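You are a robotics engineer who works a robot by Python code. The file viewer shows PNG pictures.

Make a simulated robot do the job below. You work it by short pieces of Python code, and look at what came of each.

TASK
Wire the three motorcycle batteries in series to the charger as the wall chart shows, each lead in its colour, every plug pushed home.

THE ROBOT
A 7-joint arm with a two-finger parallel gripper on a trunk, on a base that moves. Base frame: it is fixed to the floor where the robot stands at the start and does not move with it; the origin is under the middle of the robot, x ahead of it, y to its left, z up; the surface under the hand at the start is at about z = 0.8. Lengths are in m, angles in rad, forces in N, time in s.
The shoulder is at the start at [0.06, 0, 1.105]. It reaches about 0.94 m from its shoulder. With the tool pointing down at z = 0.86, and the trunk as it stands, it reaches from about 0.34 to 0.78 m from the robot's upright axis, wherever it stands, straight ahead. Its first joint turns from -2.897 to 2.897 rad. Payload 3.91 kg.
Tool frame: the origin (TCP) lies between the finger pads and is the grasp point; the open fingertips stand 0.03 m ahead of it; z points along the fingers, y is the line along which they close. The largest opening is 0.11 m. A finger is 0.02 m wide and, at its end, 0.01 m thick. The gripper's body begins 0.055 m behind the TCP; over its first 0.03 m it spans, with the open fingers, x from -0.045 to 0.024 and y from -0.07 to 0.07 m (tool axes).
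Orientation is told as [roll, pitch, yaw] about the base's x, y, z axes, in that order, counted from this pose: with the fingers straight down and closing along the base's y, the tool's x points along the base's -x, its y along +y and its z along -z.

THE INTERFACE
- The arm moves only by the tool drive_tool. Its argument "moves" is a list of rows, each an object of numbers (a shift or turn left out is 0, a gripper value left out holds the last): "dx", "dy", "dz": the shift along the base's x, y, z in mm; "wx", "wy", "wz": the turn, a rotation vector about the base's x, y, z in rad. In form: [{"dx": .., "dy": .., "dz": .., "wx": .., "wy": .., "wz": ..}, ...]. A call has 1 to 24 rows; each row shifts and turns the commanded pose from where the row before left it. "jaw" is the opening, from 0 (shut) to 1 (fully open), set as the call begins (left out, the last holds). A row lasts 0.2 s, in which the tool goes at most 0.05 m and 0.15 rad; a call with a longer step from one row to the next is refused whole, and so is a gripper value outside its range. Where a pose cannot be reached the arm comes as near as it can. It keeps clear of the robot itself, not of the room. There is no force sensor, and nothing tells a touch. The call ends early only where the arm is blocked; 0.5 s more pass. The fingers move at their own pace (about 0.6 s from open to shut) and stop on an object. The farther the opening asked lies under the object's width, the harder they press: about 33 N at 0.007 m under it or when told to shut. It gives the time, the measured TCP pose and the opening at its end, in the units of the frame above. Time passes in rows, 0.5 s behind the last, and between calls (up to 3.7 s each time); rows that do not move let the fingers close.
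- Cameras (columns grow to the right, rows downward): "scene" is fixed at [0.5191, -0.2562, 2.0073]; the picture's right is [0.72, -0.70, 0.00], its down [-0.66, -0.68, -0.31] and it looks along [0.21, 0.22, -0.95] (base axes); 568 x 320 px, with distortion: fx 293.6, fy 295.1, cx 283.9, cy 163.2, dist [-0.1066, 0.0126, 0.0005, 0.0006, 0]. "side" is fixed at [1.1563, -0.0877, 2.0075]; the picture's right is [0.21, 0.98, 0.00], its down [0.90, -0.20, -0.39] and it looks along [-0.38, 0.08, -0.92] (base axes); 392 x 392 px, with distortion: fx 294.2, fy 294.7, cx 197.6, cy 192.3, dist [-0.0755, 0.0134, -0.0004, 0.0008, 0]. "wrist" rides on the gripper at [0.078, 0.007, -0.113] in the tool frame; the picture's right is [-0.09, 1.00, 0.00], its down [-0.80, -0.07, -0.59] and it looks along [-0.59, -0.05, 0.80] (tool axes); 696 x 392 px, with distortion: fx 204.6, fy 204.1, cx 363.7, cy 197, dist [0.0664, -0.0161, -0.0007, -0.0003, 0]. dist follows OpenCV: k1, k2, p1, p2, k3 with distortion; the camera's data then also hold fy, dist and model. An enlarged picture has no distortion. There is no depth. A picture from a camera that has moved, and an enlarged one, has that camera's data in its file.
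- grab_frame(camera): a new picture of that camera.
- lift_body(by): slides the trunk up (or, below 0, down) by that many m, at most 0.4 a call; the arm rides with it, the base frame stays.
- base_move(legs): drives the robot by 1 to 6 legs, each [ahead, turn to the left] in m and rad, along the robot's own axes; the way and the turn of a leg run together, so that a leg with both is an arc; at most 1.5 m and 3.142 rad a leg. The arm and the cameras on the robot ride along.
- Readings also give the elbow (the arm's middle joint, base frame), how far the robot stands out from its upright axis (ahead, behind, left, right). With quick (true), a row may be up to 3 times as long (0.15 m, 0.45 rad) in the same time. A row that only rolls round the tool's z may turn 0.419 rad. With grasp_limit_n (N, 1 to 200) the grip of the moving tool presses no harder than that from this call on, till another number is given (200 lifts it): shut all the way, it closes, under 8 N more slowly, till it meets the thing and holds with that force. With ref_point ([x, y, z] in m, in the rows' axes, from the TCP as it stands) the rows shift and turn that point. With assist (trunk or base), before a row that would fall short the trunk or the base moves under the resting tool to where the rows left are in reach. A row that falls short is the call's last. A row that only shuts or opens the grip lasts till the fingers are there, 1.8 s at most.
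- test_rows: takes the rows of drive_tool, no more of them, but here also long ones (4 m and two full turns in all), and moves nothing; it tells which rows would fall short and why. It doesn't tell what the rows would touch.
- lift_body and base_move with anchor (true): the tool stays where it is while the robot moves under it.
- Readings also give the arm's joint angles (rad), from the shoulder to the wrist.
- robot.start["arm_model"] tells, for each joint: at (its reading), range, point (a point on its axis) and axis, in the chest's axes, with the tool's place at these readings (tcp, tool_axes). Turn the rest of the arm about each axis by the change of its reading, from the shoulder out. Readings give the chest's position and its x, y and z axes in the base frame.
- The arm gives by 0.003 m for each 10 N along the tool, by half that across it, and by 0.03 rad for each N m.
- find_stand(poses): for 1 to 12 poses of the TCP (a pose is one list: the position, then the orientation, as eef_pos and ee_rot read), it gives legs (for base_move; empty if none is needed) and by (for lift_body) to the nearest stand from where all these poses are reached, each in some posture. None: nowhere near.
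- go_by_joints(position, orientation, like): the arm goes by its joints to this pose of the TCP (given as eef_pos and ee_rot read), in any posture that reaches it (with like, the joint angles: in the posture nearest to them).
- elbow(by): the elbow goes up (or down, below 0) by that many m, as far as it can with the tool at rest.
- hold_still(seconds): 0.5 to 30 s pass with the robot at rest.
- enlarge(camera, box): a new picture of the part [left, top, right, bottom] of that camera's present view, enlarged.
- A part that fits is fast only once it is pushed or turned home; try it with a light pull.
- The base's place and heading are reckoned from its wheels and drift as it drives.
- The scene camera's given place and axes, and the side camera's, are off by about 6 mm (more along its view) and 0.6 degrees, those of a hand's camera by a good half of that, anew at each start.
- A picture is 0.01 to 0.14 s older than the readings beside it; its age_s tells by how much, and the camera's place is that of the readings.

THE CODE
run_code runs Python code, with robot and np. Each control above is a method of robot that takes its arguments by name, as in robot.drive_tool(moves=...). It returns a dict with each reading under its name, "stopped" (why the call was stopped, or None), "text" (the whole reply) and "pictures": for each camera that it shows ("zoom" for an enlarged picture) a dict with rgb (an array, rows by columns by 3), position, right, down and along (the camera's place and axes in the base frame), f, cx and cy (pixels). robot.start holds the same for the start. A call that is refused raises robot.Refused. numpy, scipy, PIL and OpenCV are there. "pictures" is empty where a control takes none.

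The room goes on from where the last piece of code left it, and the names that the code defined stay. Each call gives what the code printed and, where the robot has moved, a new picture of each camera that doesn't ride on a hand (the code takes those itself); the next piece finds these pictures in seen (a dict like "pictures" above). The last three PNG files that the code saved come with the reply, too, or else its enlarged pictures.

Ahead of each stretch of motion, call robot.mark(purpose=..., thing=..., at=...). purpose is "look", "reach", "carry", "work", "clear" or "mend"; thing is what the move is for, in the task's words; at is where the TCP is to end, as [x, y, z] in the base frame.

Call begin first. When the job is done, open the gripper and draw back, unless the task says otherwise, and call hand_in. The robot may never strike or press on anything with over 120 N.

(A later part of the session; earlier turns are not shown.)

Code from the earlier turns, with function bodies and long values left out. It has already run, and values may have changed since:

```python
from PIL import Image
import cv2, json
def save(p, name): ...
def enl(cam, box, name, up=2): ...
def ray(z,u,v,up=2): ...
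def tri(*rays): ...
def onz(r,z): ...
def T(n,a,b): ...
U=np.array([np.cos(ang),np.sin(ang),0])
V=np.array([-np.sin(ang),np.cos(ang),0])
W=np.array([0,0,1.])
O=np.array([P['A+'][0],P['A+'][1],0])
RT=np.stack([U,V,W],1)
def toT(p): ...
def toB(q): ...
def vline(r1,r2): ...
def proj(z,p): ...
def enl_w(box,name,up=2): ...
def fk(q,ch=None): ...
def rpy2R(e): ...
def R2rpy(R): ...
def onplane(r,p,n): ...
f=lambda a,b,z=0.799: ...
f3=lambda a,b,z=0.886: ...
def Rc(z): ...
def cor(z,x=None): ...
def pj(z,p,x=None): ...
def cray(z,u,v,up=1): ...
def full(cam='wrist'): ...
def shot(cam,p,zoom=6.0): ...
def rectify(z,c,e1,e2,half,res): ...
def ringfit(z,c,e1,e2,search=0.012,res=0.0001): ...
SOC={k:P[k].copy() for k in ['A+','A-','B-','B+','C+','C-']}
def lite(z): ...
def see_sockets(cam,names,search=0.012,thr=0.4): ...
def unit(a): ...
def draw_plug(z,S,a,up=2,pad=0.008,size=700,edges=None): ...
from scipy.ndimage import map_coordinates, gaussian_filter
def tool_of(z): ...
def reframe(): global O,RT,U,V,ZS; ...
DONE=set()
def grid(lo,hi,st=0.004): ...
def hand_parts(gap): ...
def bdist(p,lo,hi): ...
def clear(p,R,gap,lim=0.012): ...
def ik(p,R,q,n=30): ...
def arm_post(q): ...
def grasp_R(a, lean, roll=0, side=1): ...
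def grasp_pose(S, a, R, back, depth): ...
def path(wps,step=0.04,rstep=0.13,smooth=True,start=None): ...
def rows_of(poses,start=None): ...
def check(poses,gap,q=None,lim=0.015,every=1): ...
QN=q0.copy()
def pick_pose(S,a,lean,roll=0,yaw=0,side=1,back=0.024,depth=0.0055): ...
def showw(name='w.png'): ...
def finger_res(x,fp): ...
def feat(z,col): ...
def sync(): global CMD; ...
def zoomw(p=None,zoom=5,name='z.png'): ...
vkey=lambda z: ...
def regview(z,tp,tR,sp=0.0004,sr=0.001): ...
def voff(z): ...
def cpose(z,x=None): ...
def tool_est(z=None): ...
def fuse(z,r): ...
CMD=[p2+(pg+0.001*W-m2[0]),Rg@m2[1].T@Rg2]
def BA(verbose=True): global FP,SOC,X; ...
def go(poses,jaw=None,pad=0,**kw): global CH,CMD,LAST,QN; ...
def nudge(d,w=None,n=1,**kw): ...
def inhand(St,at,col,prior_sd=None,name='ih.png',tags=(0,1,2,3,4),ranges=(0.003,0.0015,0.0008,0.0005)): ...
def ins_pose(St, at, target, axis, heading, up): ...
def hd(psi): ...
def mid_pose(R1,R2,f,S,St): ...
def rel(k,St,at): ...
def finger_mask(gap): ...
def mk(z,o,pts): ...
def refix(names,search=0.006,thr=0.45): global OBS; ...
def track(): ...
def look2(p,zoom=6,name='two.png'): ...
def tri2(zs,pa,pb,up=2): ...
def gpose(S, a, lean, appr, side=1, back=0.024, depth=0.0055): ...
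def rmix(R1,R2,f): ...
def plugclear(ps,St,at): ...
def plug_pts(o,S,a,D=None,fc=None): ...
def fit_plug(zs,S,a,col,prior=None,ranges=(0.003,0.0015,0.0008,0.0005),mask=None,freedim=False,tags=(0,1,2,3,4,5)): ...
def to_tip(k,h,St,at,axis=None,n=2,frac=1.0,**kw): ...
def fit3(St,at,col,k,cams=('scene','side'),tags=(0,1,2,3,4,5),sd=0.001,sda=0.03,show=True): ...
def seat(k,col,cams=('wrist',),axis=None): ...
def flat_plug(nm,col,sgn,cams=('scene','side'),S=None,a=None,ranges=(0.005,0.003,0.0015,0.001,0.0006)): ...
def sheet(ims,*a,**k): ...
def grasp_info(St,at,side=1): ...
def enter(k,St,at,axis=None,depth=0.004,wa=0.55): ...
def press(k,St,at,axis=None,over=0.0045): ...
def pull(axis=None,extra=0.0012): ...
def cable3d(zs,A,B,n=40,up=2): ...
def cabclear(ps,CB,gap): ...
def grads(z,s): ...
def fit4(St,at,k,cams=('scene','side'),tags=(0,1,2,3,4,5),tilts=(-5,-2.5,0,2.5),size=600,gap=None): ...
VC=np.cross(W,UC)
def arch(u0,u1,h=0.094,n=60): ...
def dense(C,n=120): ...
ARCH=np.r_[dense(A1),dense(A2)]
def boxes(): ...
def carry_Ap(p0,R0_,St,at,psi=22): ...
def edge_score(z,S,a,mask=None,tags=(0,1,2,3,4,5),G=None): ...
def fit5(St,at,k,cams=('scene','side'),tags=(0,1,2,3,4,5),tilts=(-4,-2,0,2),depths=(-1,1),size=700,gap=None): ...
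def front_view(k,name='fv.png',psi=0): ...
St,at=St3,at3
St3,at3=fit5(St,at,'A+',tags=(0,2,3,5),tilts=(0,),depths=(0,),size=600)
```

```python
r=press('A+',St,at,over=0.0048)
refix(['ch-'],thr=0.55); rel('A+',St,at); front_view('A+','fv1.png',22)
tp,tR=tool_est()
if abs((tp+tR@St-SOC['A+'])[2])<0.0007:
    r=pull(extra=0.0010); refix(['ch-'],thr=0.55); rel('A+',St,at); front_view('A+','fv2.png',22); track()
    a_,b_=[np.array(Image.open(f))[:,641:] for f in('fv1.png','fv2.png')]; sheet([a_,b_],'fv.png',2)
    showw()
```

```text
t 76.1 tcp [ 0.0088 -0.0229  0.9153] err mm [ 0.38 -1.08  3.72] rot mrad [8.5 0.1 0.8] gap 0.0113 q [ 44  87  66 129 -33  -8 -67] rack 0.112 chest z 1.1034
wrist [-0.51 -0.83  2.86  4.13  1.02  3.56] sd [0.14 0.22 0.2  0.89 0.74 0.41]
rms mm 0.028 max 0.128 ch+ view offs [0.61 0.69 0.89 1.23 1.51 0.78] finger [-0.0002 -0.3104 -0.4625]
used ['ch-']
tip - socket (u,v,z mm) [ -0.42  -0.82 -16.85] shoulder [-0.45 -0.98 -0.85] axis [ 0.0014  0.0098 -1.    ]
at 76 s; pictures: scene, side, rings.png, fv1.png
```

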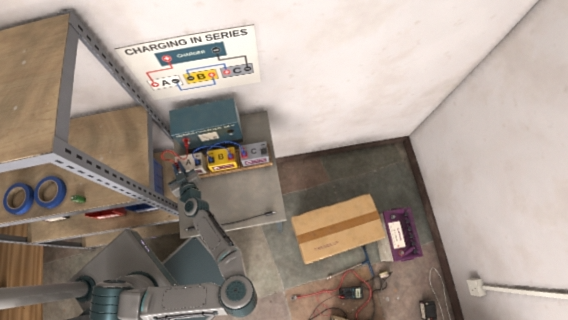

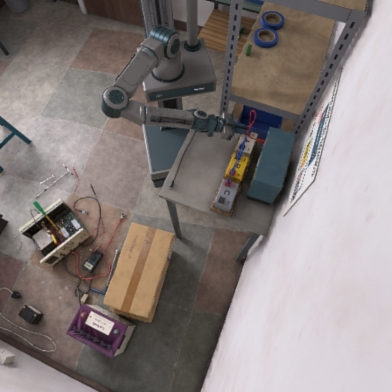

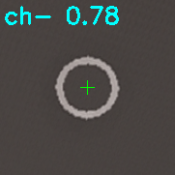

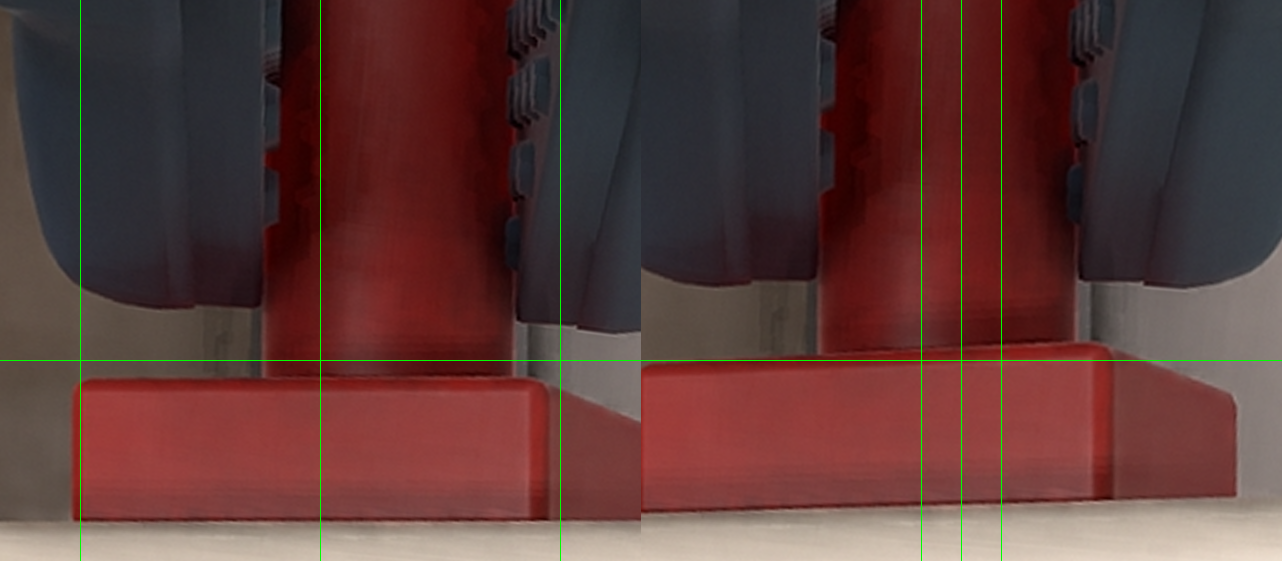

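```python
r=nudge(0.0052*W,n=2); refix(['ch-'],thr=0.55); rel('A+',St,at); front_view('A+','fv2.png',22); track()
a_,b_=[np.array(Image.open(f))[:,:641] for f in('fv1.png','fv2.png')]; sheet([a_,b_],'fv.png',2)
S,a=flat_plug('blk R','black',1)
zs=look2(toB([0.17,-0.08,0.88]),zoom=3)
```

```text
t 76.9 tcp [ 0.009  -0.0214  0.9163] err mm [ 0.59  0.39 -0.49] rot mrad [-3.9 -1.2  2.1] gap 0.0113 q [ 44  86  66 129 -32  -8 -67] rack 0.112 chest z 1.1037
wrist [-0.52 -0.83  2.89  4.15  1.06  3.56] sd [0.14 0.22 0.2  0.88 0.73 0.4 ]
rms mm 0.028 max 0.128 ch+ view offs [0.61 0.7  0.89 1.21 1.48 0.77] finger [-0.0042 -0.3113 -0.4523]
used ['ch-']
tip - socket (u,v,z mm) [ -0.2    0.21 -16.46] shoulder [-0.24  0.26 -0.46] axis [ 0.0024 -0.003  -1.    ]
68.9 est-cmd [1.48 0.42 0.18] [-2.2  1.2 -2.7]  cam/eef/fk - est [array([-1.2, -0.4, -0.6]), array([0.4, 0.4, 0.2]), array([ 0.6, -0. ,  0.3])]
72.7 est-cmd [ 0.4  -0.04  0.38] [ 2.5  1.7 -0.9]  cam/eef/fk - est [array([-0.7, -0.6,  0.3]), array([-0.2,  0.6, -0.3]), array([ 0. , -0. ,  0.6])]
73.8 est-cmd [0.84 0.08 1.25] [-1.3  1.6 -1.6]  cam/eef/fk - est [array([ 0. ,  0.4, -0.4]), array([0. , 0.1, 1.7]), array([-0.1, -0.6,  0.4])]
74.9 est-cmd [ 0.74 -0.56  0.01] [ 2.4 -0.1  1.1]  cam/eef/fk - est [array([ 0. , -1.2, -0.9]), array([ 1.1, -0.4, -0.4]), array([1.1, 0. , 0.7])]
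76.1 est-cmd [ 0.18 -1.07  4.03] [ 8.8 -0.3  1.1]  cam/eef/fk - est [array([0.5, 0.2, 0.1]), array([ 0.7,  0.4, -0.3]), array([-0.4, -0.5, -0.7])]
76.9 est-cmd [ 0.39  0.5  -0.49] [-4.  -1.3  2.5]  cam/eef/fk - est [array([ 1.4, -0.6, -0.9]), array([0.2, 0.5, 1. ]), array([-0.7, -0.2, -0.1])]
blk R [ 0.3425 -0.2387  0.8066] [ 0.9999  0.0101 -0.0009] {'sd': array([0.09, 0.08, 0.15, 0.1 , 0.08]), 'D': '', 'rms': 0.56}
at 77 s; pictures: scene, side, z.png, a.png, b.png
```

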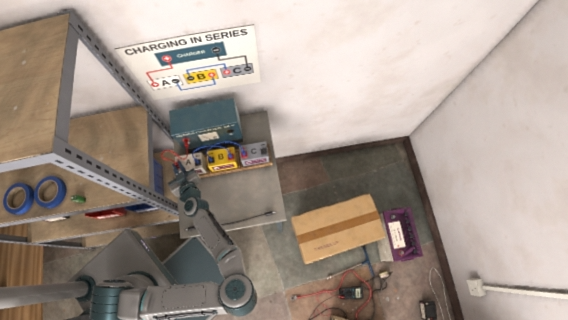

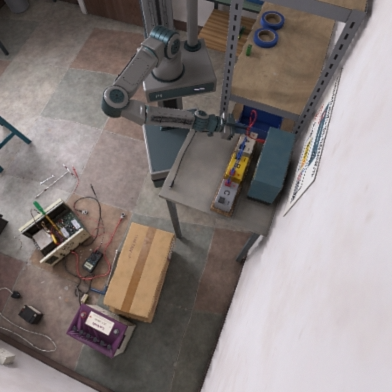

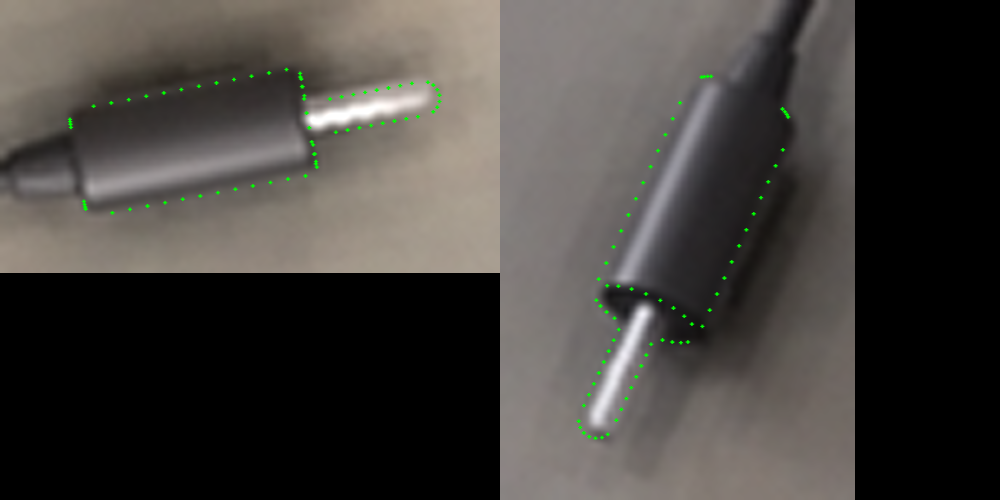

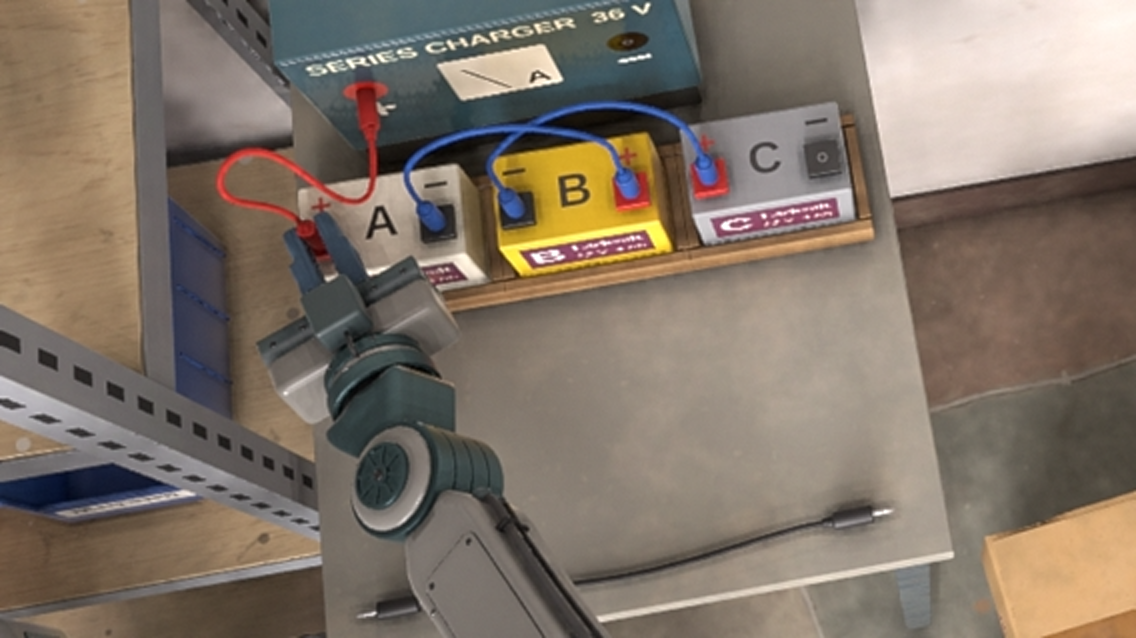

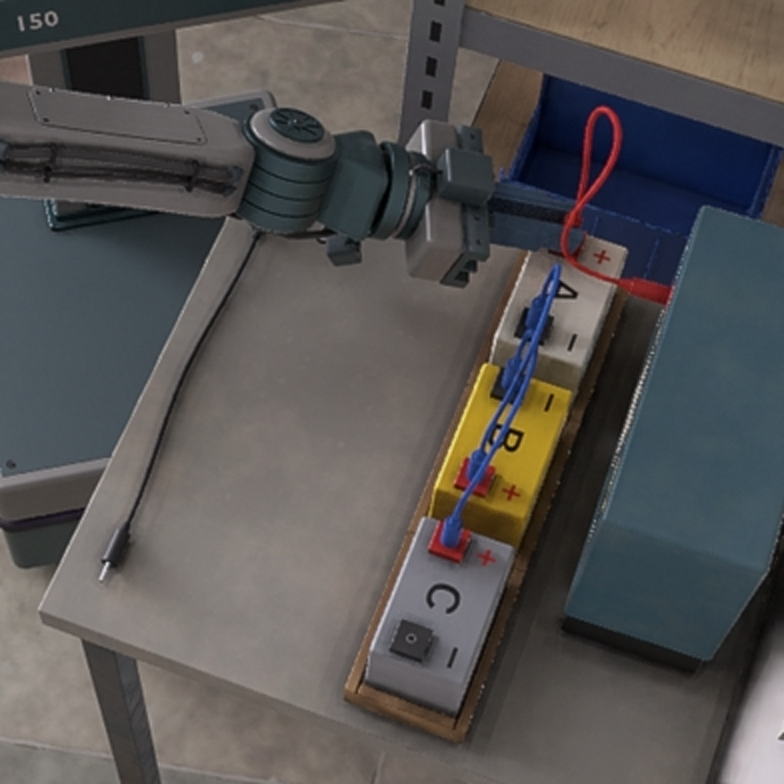

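View /workdir/runs/start0/fv.png

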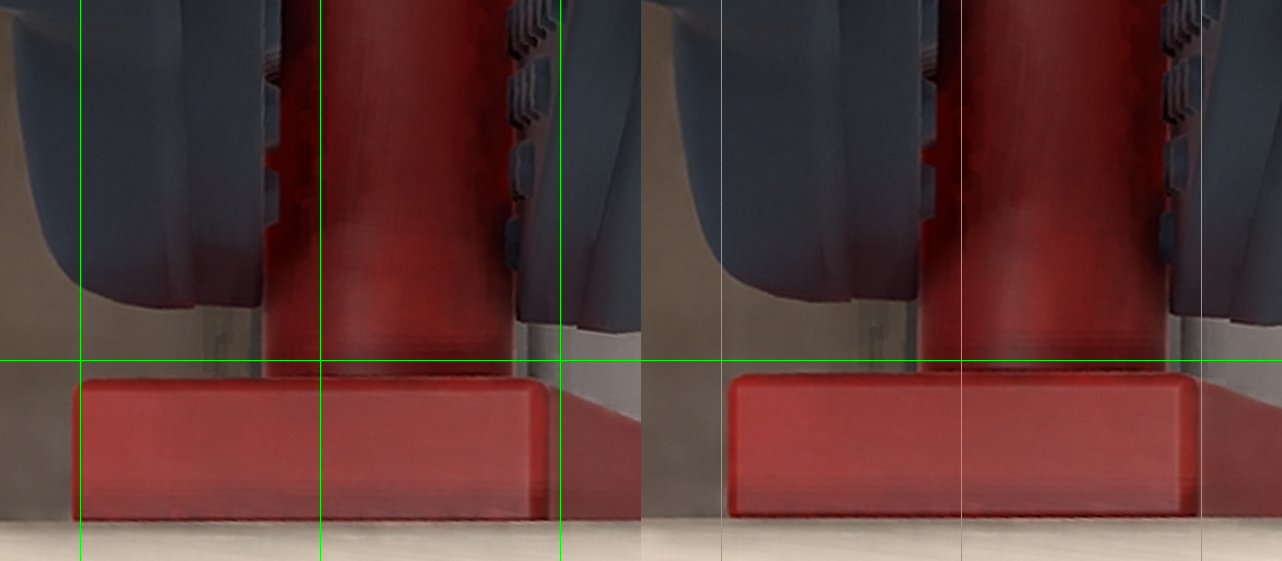

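```python
DONE.add('A+')
S=S.copy(); S[2]=0.8065; a=unit(a*[1,1,0])
pg,Rg=gpose(S,a,7,-W,side=-1,back=0.0255,depth=0.0056)
c=(CMD[0]-0.0008*W,CMD[1])
w1=(c[0]-0.032*hd(22)+0.008*W,c[1]); w2=(toB([0.09,-0.115,0.935]),rmix(c[1],Rg,0.3)); w3=(toB([0.25,-0.21,0.92]),rmix(c[1],Rg,0.82)); w4=(pg-0.05*Rg[:,2],rmix(c[1],Rg,0.985))
ps=path([w1,w2,w3,w4,(pg-0.009*Rg[:,2],Rg)],step=0.035,rstep=0.145,start=c)+[(pg-0.003*Rg[:,2],Rg),(pg,Rg)]; q=check(ps,0.023,lim=0.03); cabclear(ps,ARCH,0.023)
print(robot.test_rows(moves=rows_of(ps))['text'])
St_,at_=Rg.T@(S-pg),Rg.T@a
def carry_chm(p0,R0_,St,at):
    pi_,Ri=ins_pose(St,at,SOC['ch-'],VC,-W,0.016+0.005); S0=p0+R0_@St
    x1=mid_pose(R0_,Ri,0.03,S0+0.022*W,St); x2=mid_pose(R0_,Ri,0.45,toB([0.35,-0.15,0.905]),St); x3=mid_pose(R0_,Ri,0.85,toB([0.345,-0.045,0.952]),St)
    x4=mid_pose(R0_,Ri,1,toB([0.325,0.045,0.956]),St); x5=mid_pose(R0_,Ri,1,toB([0.285,0.066,0.952]),St); x6=mid_pose(R0_,Ri,1,toB([0.243,0.066,0.944]),St)
    return path([x1,x2,x3,x4,x5,x6,(pi_-0.002*VC+0.001*W,Ri)],step=0.026,rstep=0.13,start=(p0,R0_))+[(pi_,Ri)]
ps2=carry_chm(pg,Rg,St_,at_); check(ps2,0.012,q=q,lim=0.02); cabclear(ps2,ARCH,0.012)
def plugclear(ps,St,at):
    out=[]; B=boxes(); B.pop('charger')
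    for p,R in ps:
        pts=np.array([p+R@(St+s*at) for s in(0.016,0.008,0,-0.014,-0.028,-0.037)]); w=(pts-O)@RT; rr=np.array([0,0.002,0.0065,0.0065,0.0065,0.003])
        d=min((bdist(w,lo,hi)-rr).min() for lo,hi in B.values()); d=min(d,((SOC['ch-']-pts)@VC).min()); out.append(round(1000*float(d),1))
    print('plug clearance',out)
plugclear(ps2,St_,at_)
```

```text
0 [ 0.015 -0.039  0.921] [ 48  86  66 131 -33  -6 -67] rack 0.119 {'fingers/A': np.float64(18.1), 'fingers/A+': np.float64(9.4), 'fingers/plugA+': np.float64(7.0)}
1 [ 0.029 -0.063  0.926] [ 51  82  66 134 -31  -8 -65] rack 0.127 {'fingers/A': np.float64(23.2)}
2 [ 0.043 -0.079  0.93 ] [ 53  76  64 137 -25 -12 -61] rack 0.134 {}
3 [ 0.059 -0.092  0.933] [ 53  71  64 139 -19 -16 -58] rack 0.141 {}
4 [ 0.075 -0.104  0.934] [ 53  66  63 140 -13 -18 -54] rack 0.15 {}
5 [ 0.092 -0.117  0.935] [ 53  61  62 140  -7 -19 -50] rack 0.16 {}
6 [ 0.11  -0.13   0.935] [ 53  56  61 140  -1 -19 -47] rack 0.172 {}
7 [ 0.129 -0.142  0.934] [ 52  51  59 139   5 -18 -43] rack 0.184 {}
8 [ 0.148 -0.154  0.933] [ 50  46  56 138  12 -15 -40] rack 0.198 {}
9 [ 0.169 -0.167  0.931] [ 46  41  51 135  18 -12 -38] rack 0.213 {}
10 [ 0.19  -0.179  0.929] [ 39  36  42 132  25  -7 -36] rack 0.23 {}
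11 [ 0.212 -0.19   0.926] [ 28  32  29 128  32  -1 -34] rack 0.246 {}
12 [ 0.235 -0.202  0.922] [ 13  31  10 124  37   7 -29] rack 0.232 {}
13 [ 0.26  -0.215  0.918] [  0  33  -7 118  36  15 -21] rack 0.192 {}
14 [ 0.289 -0.228  0.906] [ -6  38 -16 112  34  22 -13] rack 0.171 {}
15 [ 0.314 -0.238  0.887] [-10  44 -23 105  32  28  -4] rack 0.156 {}
16 [ 0.321 -0.239  0.856] [-10  49 -24 102  33  28  -1] rack 0.154 {'fingers/table': np.float64(25.3)}
17 [ 0.322 -0.239  0.841] [ -9  51 -23 101  33  28  -1] rack 0.155 {'fingers/table': np.float64(9.8)}
18 [ 0.323 -0.239  0.835] [ -9  52 -23 101  34  27  -1] rack 0.156 {'fingers/table': np.float64(3.9)}
19 [ 0.323 -0.239  0.832] [ -9  52 -23 101  34  27  -1] rack 0.157 {'fingers/table': np.float64(0.9)}
cable ['fin52', 'fin53', 'fin52', 'fin61', 'fin75', 'fin83', 'fin95', 'fin108', 'fin118', 'fin133', 'fin145', 'fin157', 'rai166', 'rai173', 'rai181', 'rai186', 'hou182', 'hou182', 'hou182', 'hou182']
every row is in reach
0 [ 0.323 -0.24   0.846] [ -9  51 -23 101  33  28  -2] rack 0.157 {'fingers/table': np.float64(14.6)}
1 [ 0.324 -0.238  0.866] [ -9  48 -23 102  30  29  -7] rack 0.159 {}
2 [ 0.326 -0.228  0.883] [ -8  46 -21 101  28  31 -11] rack 0.161 {}
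3 [ 0.329 -0.212  0.898] [ -8  45 -20  99  25  33 -15] rack 0.161 {}
4 [ 0.332 -0.194  0.911] [ -8  45 -19  96  23  36 -19] rack 0.16 {}
5 [ 0.334 -0.174  0.923] [ -8  45 -17  93  21  38 -23] rack 0.16 {}
6 [ 0.336 -0.157  0.934] [ -8  45 -15  90  19  41 -27] rack 0.16 {}
7 [ 0.338 -0.139  0.946] [ -7  45 -14  87  17  44 -32] rack 0.161 {}
8 [ 0.339 -0.12   0.958] [ -7  45 -12  84  16  46 -36] rack 0.161 {}
9 [ 0.34  -0.101  0.968] [ -7  46 -10  80  14  50 -40] rack 0.16 {}
10 [ 0.341 -0.08   0.975] [ -7  47  -8  75  13  53 -45] rack 0.159 {}
11 [ 0.341 -0.057  0.978] [ -7  49  -7  71  12  55 -49] rack 0.157 {}
12 [ 0.339 -0.032  0.979] [ -8  52  -6  66  11  58 -49] rack 0.151 {}
13 [ 0.335 -0.008  0.981] [-10  54  -5  61  10  61 -50] rack 0.144 {}
14 [0.329 0.017 0.981] [-11  57  -4  56  10  63 -51] rack 0.137 {}
15 [0.315 0.036 0.981] [-13  57  -4  54   9  64 -51] rack 0.128 {}
16 [0.292 0.046 0.978] [-15  56  -4  58   9  62 -49] rack 0.118 {}
17 [0.267 0.047 0.975] [-16  53  -4  64   9  58 -48] rack 0.108 {}
18 [0.243 0.047 0.969] [-18  51  -4  70   9  55 -47] rack 0.099 {}
19 [0.233 0.048 0.964] [-19  50  -4  72   9  53 -47] rack 0.095 {}
20 [0.233 0.05  0.963] [-19  50  -4  71   9  54 -46] rack 0.095 {}
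cable ['hou183', 'hou185', 'rai177', 'rai163', 'rai147', 'rai132', 'rai120', 'rai109', 'rai99', 'rai89', 'rai80', 'rai69', 'rai58', 'fin50', 'fin44', 'rai36', 'rai24', 'rai16', 'rai10', 'rai6', 'rai6']
plug clearance [13.7, 34.6, 51.2, 65.9, 79.0, 91.0, 102.4, 93.5, 80.7, 72.3, 65.6, 58.4, 54.3, 54.9, 40.9, 20.9, 10.5, 9.1, 8.4, 7.0, 5.0]
at 77 s; pictures: scene, side
```

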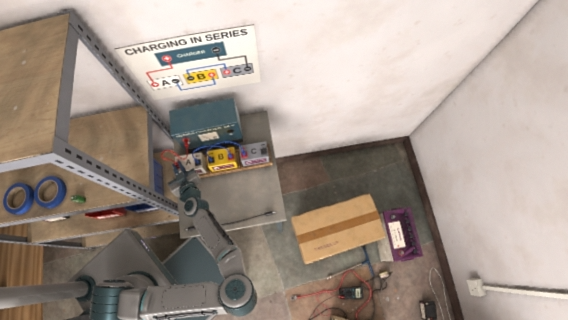

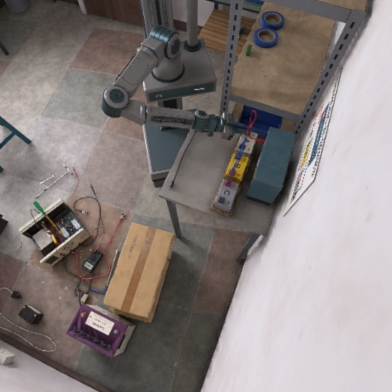

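```python
def Rv(xdir,lean):
    # tool with its x toward table heading xdir (deg), fingers tipped `lean` deg away from that side
    h=np.cos(np.radians(xdir))*U+np.sin(np.radians(xdir))*V; l=np.radians(lean); z=-np.cos(l)*W-np.sin(l)*h; x=np.cos(l)*h-np.sin(l)*W
    return np.stack([x,np.cross(z,x),z],1)
def simq(ps,q=None):
    q=QN.copy() if q is None else q; Q=[q]
    for p,R in ps: q=ik(p,R,q); Q.append(q)
    return np.array(Q)
best=None
for (x2,l2),(x3,l3) in [((-70,40),(-110,12)),((-65,35),(-100,8)),((-75,42),(-125,14)),((-68,30),(-120,5)),((-60,40),(-95,10))]:
    w2=(toB([0.075,-0.105,0.935]),Rv(x2,l2)); w3=(toB([0.19,-0.18,0.93]),Rv(x3,l3)); w4=(pg-0.05*Rg[:,2],rmix(w3[1],Rg,0.95))
    p_=path([w1,w2,w3,w4,(pg-0.009*Rg[:,2],Rg)],step=0.035,rstep=0.145,start=c)+[(pg-0.003*Rg[:,2],Rg),(pg,Rg)]
    Q=simq(p_); Q2=simq(ps2,Q[-1]); print((x2,l2),(x3,l3),len(p_),'maxstep',np.round(np.degrees(np.abs(np.diff(Q,axis=0)).max()),1),'end',np.round(np.degrees(Q[-1])),'at ch-',np.round(np.degrees(Q2[-1])),min(arm_post(q) for q in Q2))
w2=(toB([0.075,-0.105,0.935]),Rv(-65,35)); w3=(toB([0.19,-0.18,0.93]),Rv(-100,8)); w4=(pg-0.05*Rg[:,2],rmix(w3[1],Rg,0.95))
ps=path([w1,w2,w3,w4,(pg-0.009*Rg[:,2],Rg)],step=0.035,rstep=0.145,start=c)+[(pg-0.003*Rg[:,2],Rg),(pg,Rg)]; q=check(ps,0.023,lim=0.03); cabclear(ps,ARCH,0.023)
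print(robot.test_rows(moves=rows_of(ps)[:24])['text'])
```

```text
(-70, 40) (-110, 12) 23 maxstep 10.3 end [  3.  50.  -6. 101.   5.  23.  22.] at ch- [ -5.  52.  21.  71. -15.  54. -32.] 0.15
(-65, 35) (-100, 8) 24 maxstep 9.8 end [  6.  50.  -3. 101.  -2.  23.  28.] at ch- [ -2.  53.  26.  71. -20.  55. -29.] 0.162
(-75, 42) (-125, 14) 22 maxstep 10.8 end [ -1.  50. -12. 101.  15.  24.  13.] at ch- [-10.  51.  12.  71.  -6.  53. -37.] 0.131
(-68, 30) (-120, 5) 24 maxstep 10.2 end [  4.  50.  -5. 101.   1.  23.  25.] at ch- [ -4.  52.  24.  71. -17.  54. -30.] 0.156
(-60, 40) (-95, 10) 25 maxstep 8.5 end [  7.  50.  -1. 101.  -6.  23.  31.] at ch- [ -1.  54.  29.  71. -23.  55. -27.] 0.167
0 [ 0.015 -0.039  0.921] [ 48  86  66 131 -33  -6 -67] rack 0.119 {'fingers/A': np.float64(18.0), 'fingers/A+': np.float64(9.4), 'fingers/plugA+': np.float64(7.1)}
1 [ 0.028 -0.062  0.926] [ 50  80  66 132 -31  -3 -66] rack 0.131 {'fingers/A': np.float64(22.4), 'fingers/plugA+': np.float64(29.6)}
2 [ 0.039 -0.075  0.93 ] [ 49  70  65 132 -28   0 -63] rack 0.141 {}
3 [ 0.05  -0.085  0.933] [ 46  61  64 131 -25   4 -60] rack 0.149 {}
4 [ 0.063 -0.095  0.935] [ 43  53  61 130 -23   9 -58] rack 0.157 {}
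5 [ 0.077 -0.107  0.935] [ 40  47  58 128 -22  14 -55] rack 0.165 {}
6 [ 0.097 -0.121  0.935] [ 38  42  53 128 -20  15 -51] rack 0.176 {}
7 [ 0.119 -0.137  0.934] [ 35  38  48 126 -18  17 -46] rack 0.192 {}
8 [ 0.143 -0.153  0.933] [ 31  36  42 124 -18  19 -41] rack 0.21 {}
9 [ 0.167 -0.167  0.932] [ 26  34  35 122 -18  23 -35] rack 0.227 {}
10 [ 0.187 -0.179  0.93 ] [ 20  33  27 119 -19  26 -28] rack 0.229 {}
11 [ 0.205 -0.188  0.929] [ 19  33  24 117 -18  26 -23] rack 0.236 {}
12 [ 0.222 -0.197  0.926] [ 18  34  21 116 -16  26 -18] rack 0.241 {}
13 [ 0.239 -0.206  0.924] [ 17  34  18 114 -15  26 -13] rack 0.244 {}
14 [ 0.256 -0.214  0.92 ] [ 16  35  15 113 -13  26  -7] rack 0.244 {}
15 [ 0.271 -0.222  0.916] [ 15  36  12 111 -12  27  -2] rack 0.241 {}
16 [ 0.285 -0.229  0.91 ] [ 13  38   9 109 -10  27   4] rack 0.237 {}
17 [ 0.297 -0.234  0.903] [ 11  39   5 107  -8  27  10] rack 0.232 {}
18 [ 0.308 -0.237  0.895] [  9  41   2 105  -6  27  16] rack 0.226 {}
19 [ 0.316 -0.239  0.885] [  7  43  -1 104  -4  27  23] rack 0.219 {}
20 [ 0.321 -0.239  0.856] [  6  46  -2 102  -3  25  27] rack 0.214 {'fingers/table': np.float64(25.5)}
21 [ 0.322 -0.239  0.841] [  6  49  -3 101  -2  24  28] rack 0.213 {'fingers/table': np.float64(9.8)}
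22 [ 0.323 -0.239  0.835] [  6  49  -3 101  -2  23  28] rack 0.214 {'fingers/table': np.float64(3.9)}
23 [ 0.323 -0.239  0.832] [  6  50  -3 101  -2  23  28] rack 0.214 {'fingers/table': np.float64(0.9)}
cable ['fin52', 'fin55', 'fin55', 'fin58', 'fin65', 'fin79', 'fin99', 'fin114', 'fin135', 'box145', 'box150', 'box154', 'box162', 'rai166', 'rai168', 'rai173', 'rai175', 'rai178', 'rai183', 'rai186', 'hou182', 'hou182', 'hou182', 'hou182']
every row is in reach
at 77 s; pictures: scene, side
```

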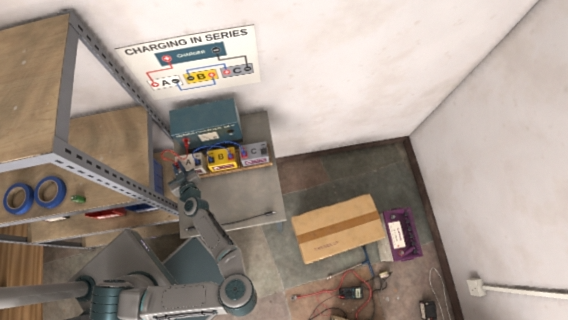

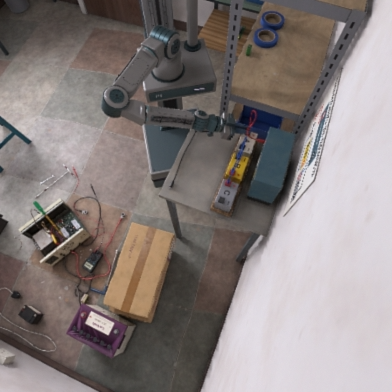

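```python
robot.mark(purpose='clear',thing='red lead plug in battery A plus',at=[float(x) for x in w1[0]])
r=go([c],jaw=0.21)
robot.mark(purpose='reach',thing='right plug of the black lead',at=[float(x) for x in pg])
r=go(ps); showw()
tp,tR=tool_est(); St,at=tR.T@(S-tp),tR.T@a; print(St*1000,at); grasp_info(St,at,-1)
z=shot('wrist',S-0.008*a,zoom=5)
S1,a1,inf=fit_plug([z],S,a,'black',prior=lambda S_,a_:np.r_[(S_-S)/0.0008,a_[2]/0.003],mask=finger_mask(0.023),ranges=(0.002,0.001,0.0006,0.0005)); grasp_info(tR.T@(S1-tp),tR.T@a1,-1); print(inf,tR.T@(S1-tp)*1000)
Image.fromarray(draw_plug(z,S1,a1,size=700,pad=0.012)).save('z.png')
```

```text
t 77.5 tcp [ 0.0095 -0.021   0.9167] err mm [1.11 0.8  0.72] rot mrad [-3.3 -1.3  2. ] gap 0.0235 q [ 44  86  66 129 -32  -8 -67] rack 0.113 chest z 1.1039
t 82.8 tcp [ 0.3233 -0.2382  0.8309] err mm [-0.02  0.73 -1.03] rot mrad [ 0.5 -2.9  1.3] gap 0.0235 q [  6  50  -3 101  -3  23  28] rack 0.213 chest z 1.1039
[-16.0545  -0.7715  26.5726] [-0.9922 -0.0013  0.1247]
back 25.4 depth 6.7 y -0.8
back 24.8 depth 6.3 y 0.3
{'sd': array([0.13, 0.1 , 0.18, 0.04, 0.05]), 'D': '', 'rms': 1.19} [-15.3721   0.2267  26.865 ]
at 83 s; pictures: scene, side, w.png, z.png
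```

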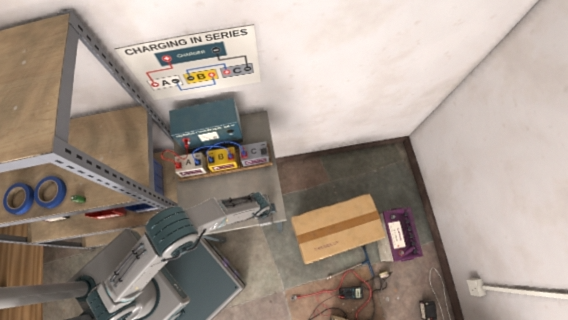

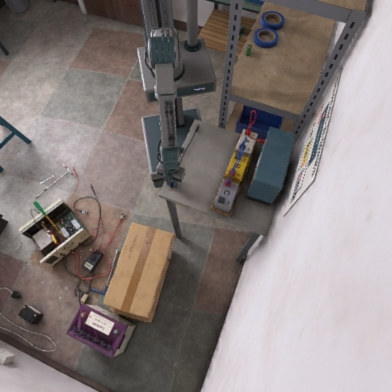

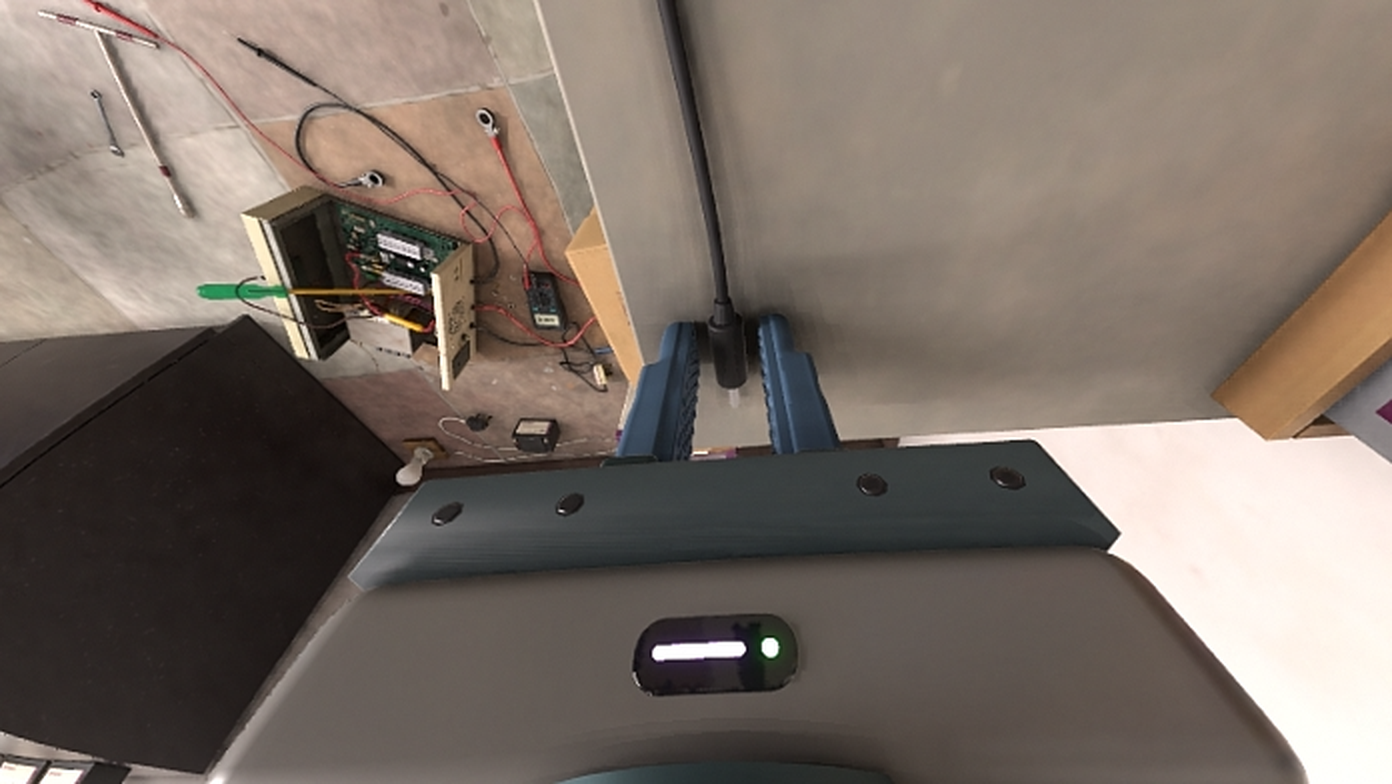

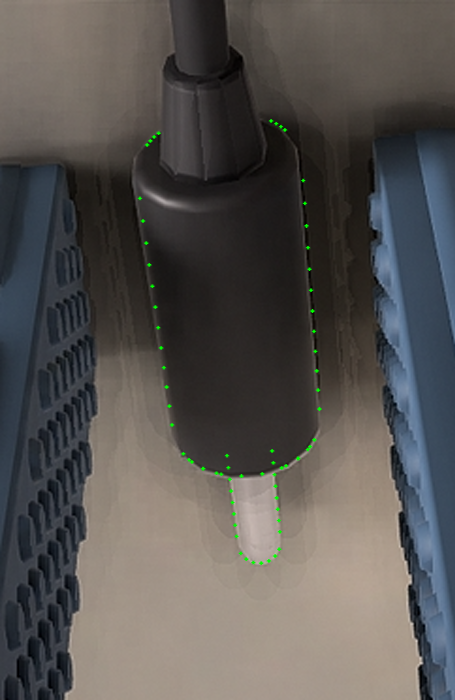

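```python
r=go([],jaw=0,pad=2)
St=np.array([-0.0156,0,0.0270]); at=unit([-0.9922,0,0.1247])
St1,at1=inhand(St,at,'black',prior_sd=(0.0005,0.003),ranges=(0.001,0.0006,0.0005))
St,at=St1,at1
ps=carry_chm(CMD[0],CMD[1],St,at); check(ps,0.012,lim=0.02,every=4); plugclear(ps,St,at); cabclear(ps,ARCH,0.012)
t=robot.test_rows(moves=rows_of(ps))['text']; print(t)
if 'every row' in t and 0.009<r['finger_gap']<0.014:
    robot.mark(purpose='carry',thing='black lead plug to charger minus',at=[float(x) for x in ps[-1][0]+0.021*VC])
    r=go(ps[:16]); rest=ps[16:]; showw()
    zs=look2(toB([0.25,-0.06,0.88]),zoom=3.5)
```

```text
t 83.5 tcp [ 0.3233 -0.2381  0.8309] err mm [-0.03  0.86 -1.03] rot mrad [ 0.6 -2.9  1.3] gap 0.0116 q [  6  50  -3 101  -3  23  28] rack 0.213 chest z 1.1039
in hand [-15.9164   0.0691  27.267 ] [-0.9921  0.0058  0.125 ] lean 7.2 {'sd': array([0.12, 0.09, 0.17, 0.05, 0.05]), 'D': '', 'rms': 0.41}
0 [ 0.323 -0.24   0.846] [  6  48  -2 101  -3  24  26] rack 0.216 {'fingers/table': np.float64(14.6)}
4 [ 0.332 -0.193  0.911] [ 11  44   8  96 -10  34   6] rack 0.23 {}
8 [ 0.339 -0.12   0.957] [ 12  46  19  84 -14  46 -15] rack 0.23 {}
12 [ 0.339 -0.032  0.979] [  8  54  25  66 -18  59 -33] rack 0.209 {}
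16 [0.292 0.046 0.978] [  0  58  27  58 -20  63 -34] rack 0.171 {}
20 [0.233 0.05  0.963] [ -2  53  27  71 -20  55 -28] rack 0.162 {}
plug clearance [14.0, 34.8, 51.4, 66.0, 79.1, 91.1, 102.5, 93.4, 80.6, 72.2, 65.5, 58.2, 54.4, 54.9, 40.7, 20.8, 10.4, 9.1, 8.4, 7.0, 5.0]
cable ['hou183', 'hou185', 'rai177', 'rai163', 'rai147', 'rai132', 'rai120', 'rai109', 'rai99', 'rai89', 'rai80', 'rai69', 'rai58', 'fin50', 'fin44', 'rai36', 'rai24', 'rai16', 'rai10', 'rai5', 'rai6']
every row is in reach
t 87.2 tcp [0.315  0.0378 0.981 ] err mm [0.39 1.43 0.69] rot mrad [-3.3  2.7  1.9] gap 0.0116 q [  0  60  26  54 -19  65 -38] rack 0.175 chest z 1.1039
at 87 s; pictures: scene, side, w.png, a.png, b.png
```

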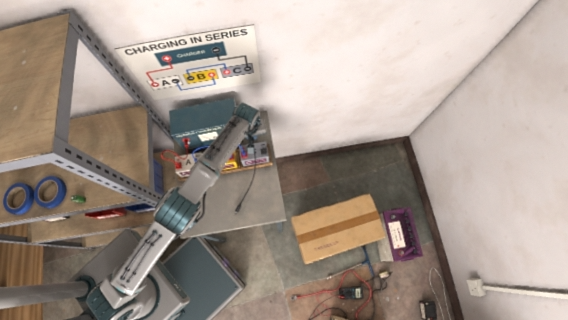

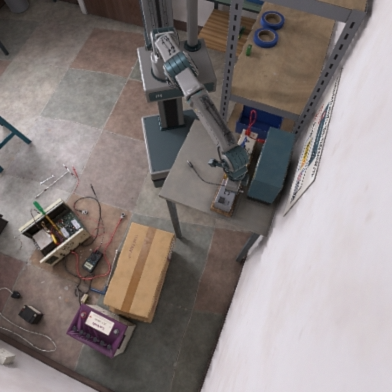

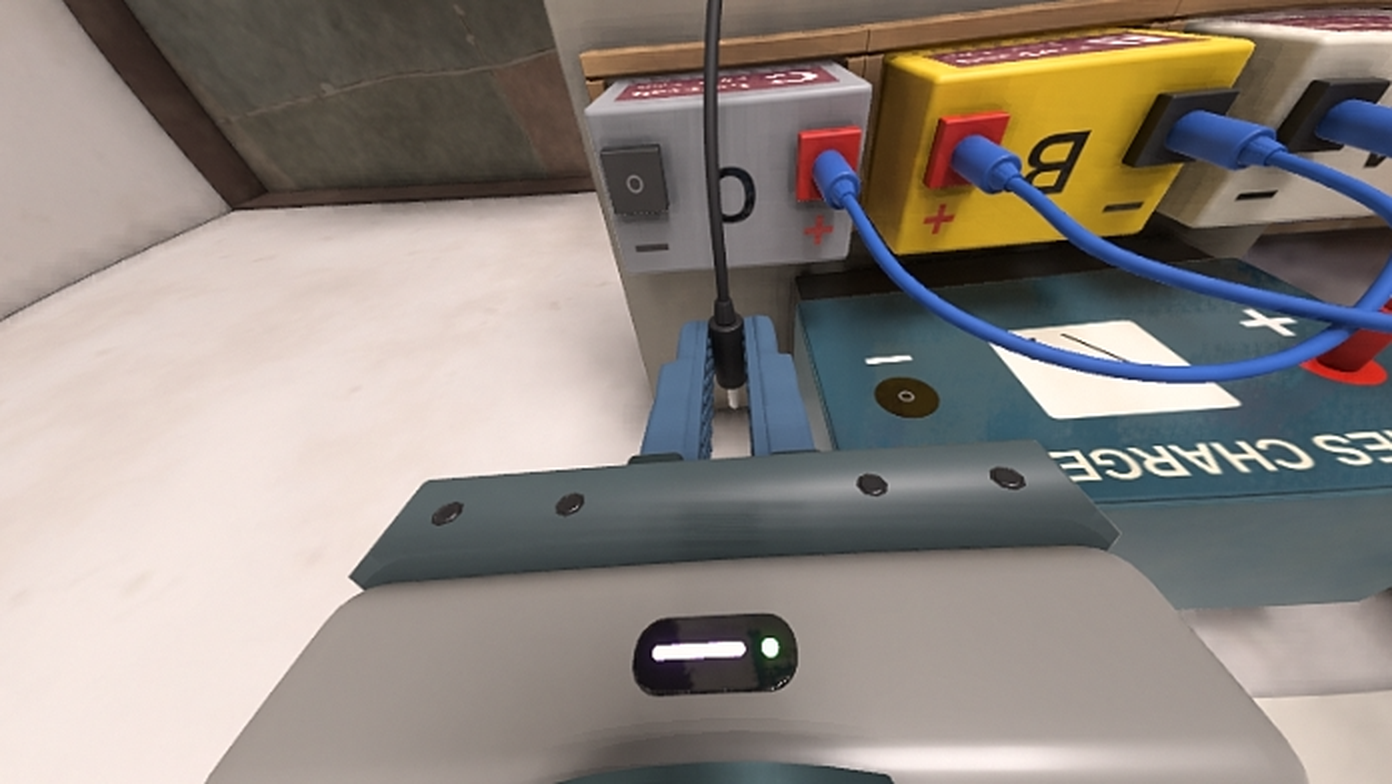

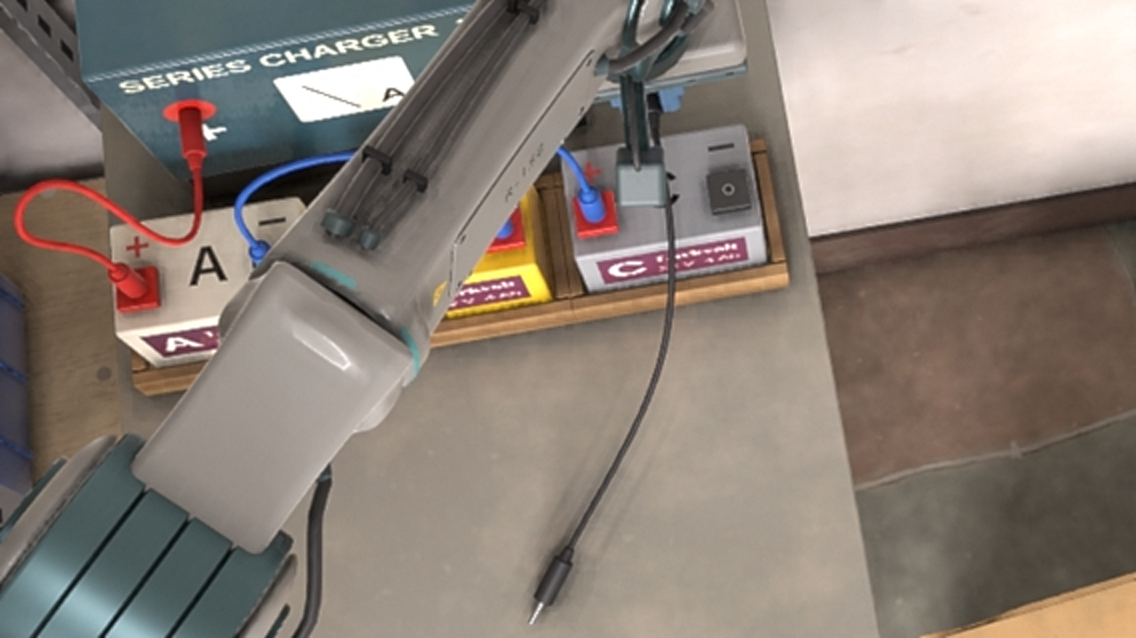

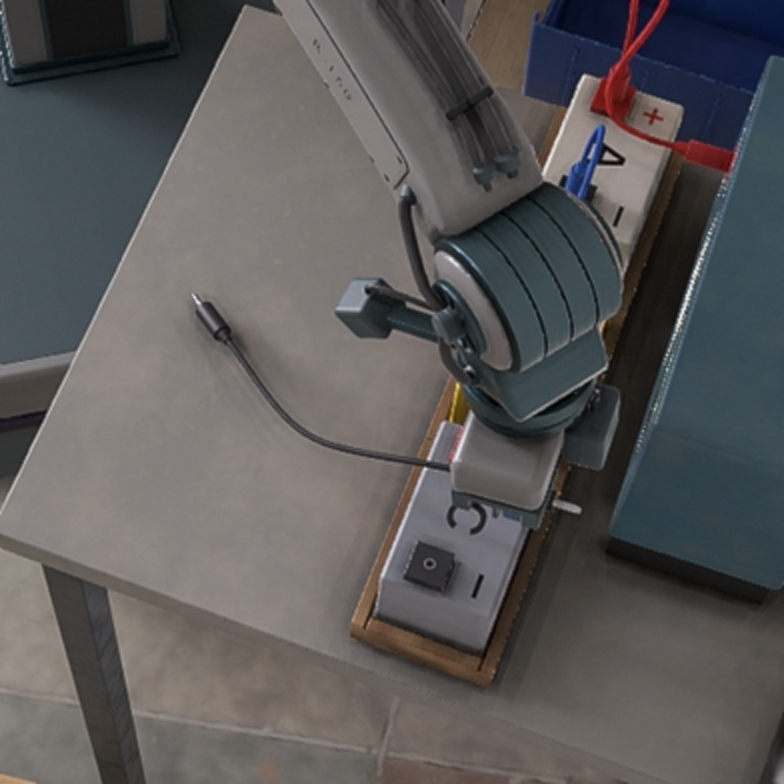

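```python
refix(['C-','ch-'],thr=0.55)
St3,at3=fit5(St,at,'ch-',cams=('side',),tilts=(-2,2),depths=(0,),size=600)
print(St*1000,at)
pi_,Ri=ins_pose(St3,at3,SOC['ch-'],VC,-W,0.016+0.005)
x5=mid_pose(Ri,Ri,1,toB([0.287,0.0665,0.943]),St3); x6=mid_pose(Ri,Ri,1,toB([0.248,0.067,0.9395]),St3)
ps=path([x5,x6,(pi_-0.001*VC+0.002*U,Ri)],step=0.018)+[(pi_,Ri)]; check(ps,0.012,lim=0.015); plugclear(ps,St3,at3); cabclear(ps,ARCH,0.012)
```

```text
wrist [-0.54 -0.89  2.93  4.02  1.25  3.53] sd [0.14 0.21 0.19 0.87 0.7  0.4 ]
rms mm 0.028 max 0.125 ch+ view offs [0.61 0.69 0.89 1.18 1.47 0.8 ] finger [-0.005  -0.3088 -0.3931]
used ['C-', 'ch-']
-27.41 [-15.4   -0.01  26.58] lean 7.2 tip [ 82.43 -18.2   18.36]
-26.66 [-16.62  -0.11  28.42] lean 5.8 tip [ 82.48 -16.77  17.06]
tip - socket (u,v,z mm) [ 82.43 -18.2   18.36] shoulder [ 82.74 -34.2   18.42] axis [-0.0191  0.9998 -0.0039]
[-15.9164   0.0691  27.267 ] [-0.9921  0.0058  0.125 ]
0 [0.308 0.041 0.976] [  0  59  26  55 -19  64 -37] rack 0.173 {}
1 [0.293 0.047 0.969] [ -1  59  26  58 -19  62 -36] rack 0.169 {}
2 [0.277 0.048 0.966] [ -1  57  26  62 -19  60 -34] rack 0.168 {}
3 [0.26  0.048 0.965] [ -2  55  26  66 -19  57 -32] rack 0.165 {}
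4 [0.243 0.049 0.963] [ -2  54  26  70 -19  55 -31] rack 0.162 {}
5 [0.235 0.05  0.962] [ -3  53  25  71 -19  55 -30] rack 0.161 {}
6 [0.233 0.051 0.962] [ -3  53  25  71 -19  54 -30] rack 0.16 {}
plug clearance [16.8, 10.1, 8.6, 8.0, 7.0, 6.1, 5.0]
cable ['rai28', 'rai16', 'rai9', 'rai6', 'rai5', 'rai5', 'rai6']
at 87 s; pictures: rings.png, z.png
```

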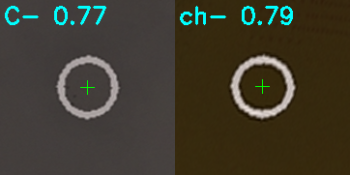

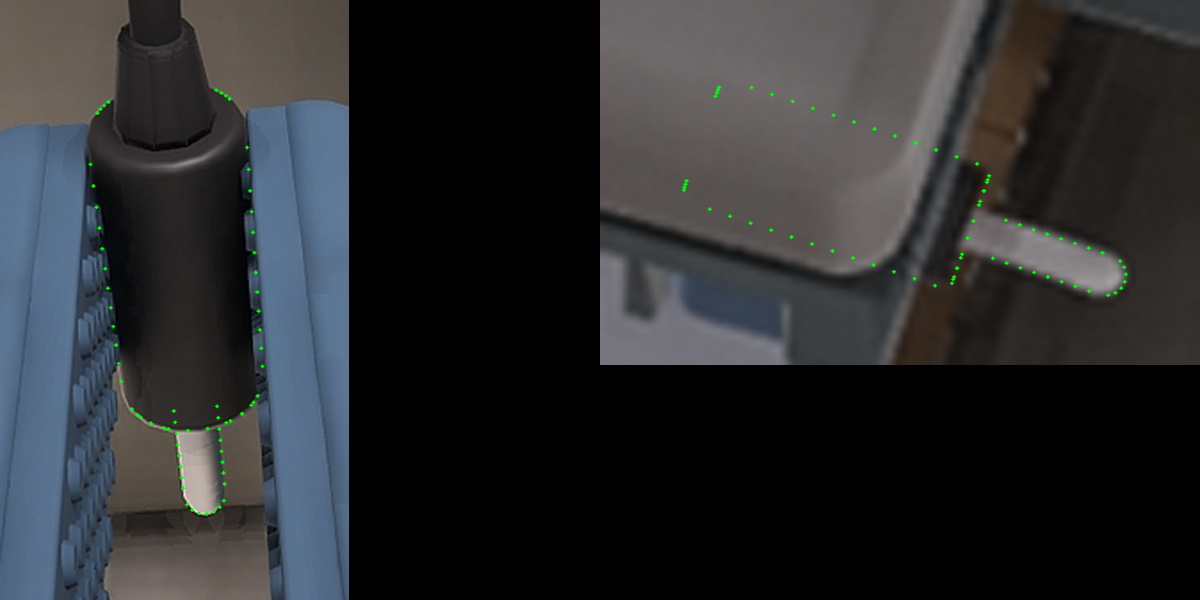

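```python
St,at=St3,at3
r=go(ps); showw()
refix(['C-','ch-'],thr=0.55)
St3,at3=fit5(St,at,'ch-',cams=('side',),tilts=(-3,0,3),depths=(0,),size=600)
z=zoomw(SOC['ch-']-0.012*VC,zoom=6,name='zz.png')
```

```text
t 89.0 tcp [0.2328 0.0512 0.9631] err mm [-0.16  0.71  0.85] rot mrad [-2.7  3.3  0.9] gap 0.0116 q [ -2  53  27  71 -20  55 -29] rack 0.163 chest z 1.1062
wrist [-0.55 -0.88  2.97  4.02  1.3   3.5 ] sd [0.14 0.21 0.18 0.85 0.68 0.4 ]
rms mm 0.028 max 0.125 ch+ view offs [0.57 0.68 0.9  1.21 1.46 0.83] finger [-0.0184 -0.3136 -0.4166]
used ['C-', 'ch-']
-15.97 [-13.67   0.19  25.05] lean 11.7 tip [ 0.46 -6.01  0.57]
-14.86 [-15.52   0.07  26.8 ] lean 7.2 tip [ 0.42 -3.9   0.34]
tip - socket (u,v,z mm) [ 0.46 -6.01  0.57] shoulder [  0.84 -21.95   1.88] axis [-0.0239  0.9964 -0.0816]
at 89 s; pictures: scene, side, rings.png, z.png, zz.png
```

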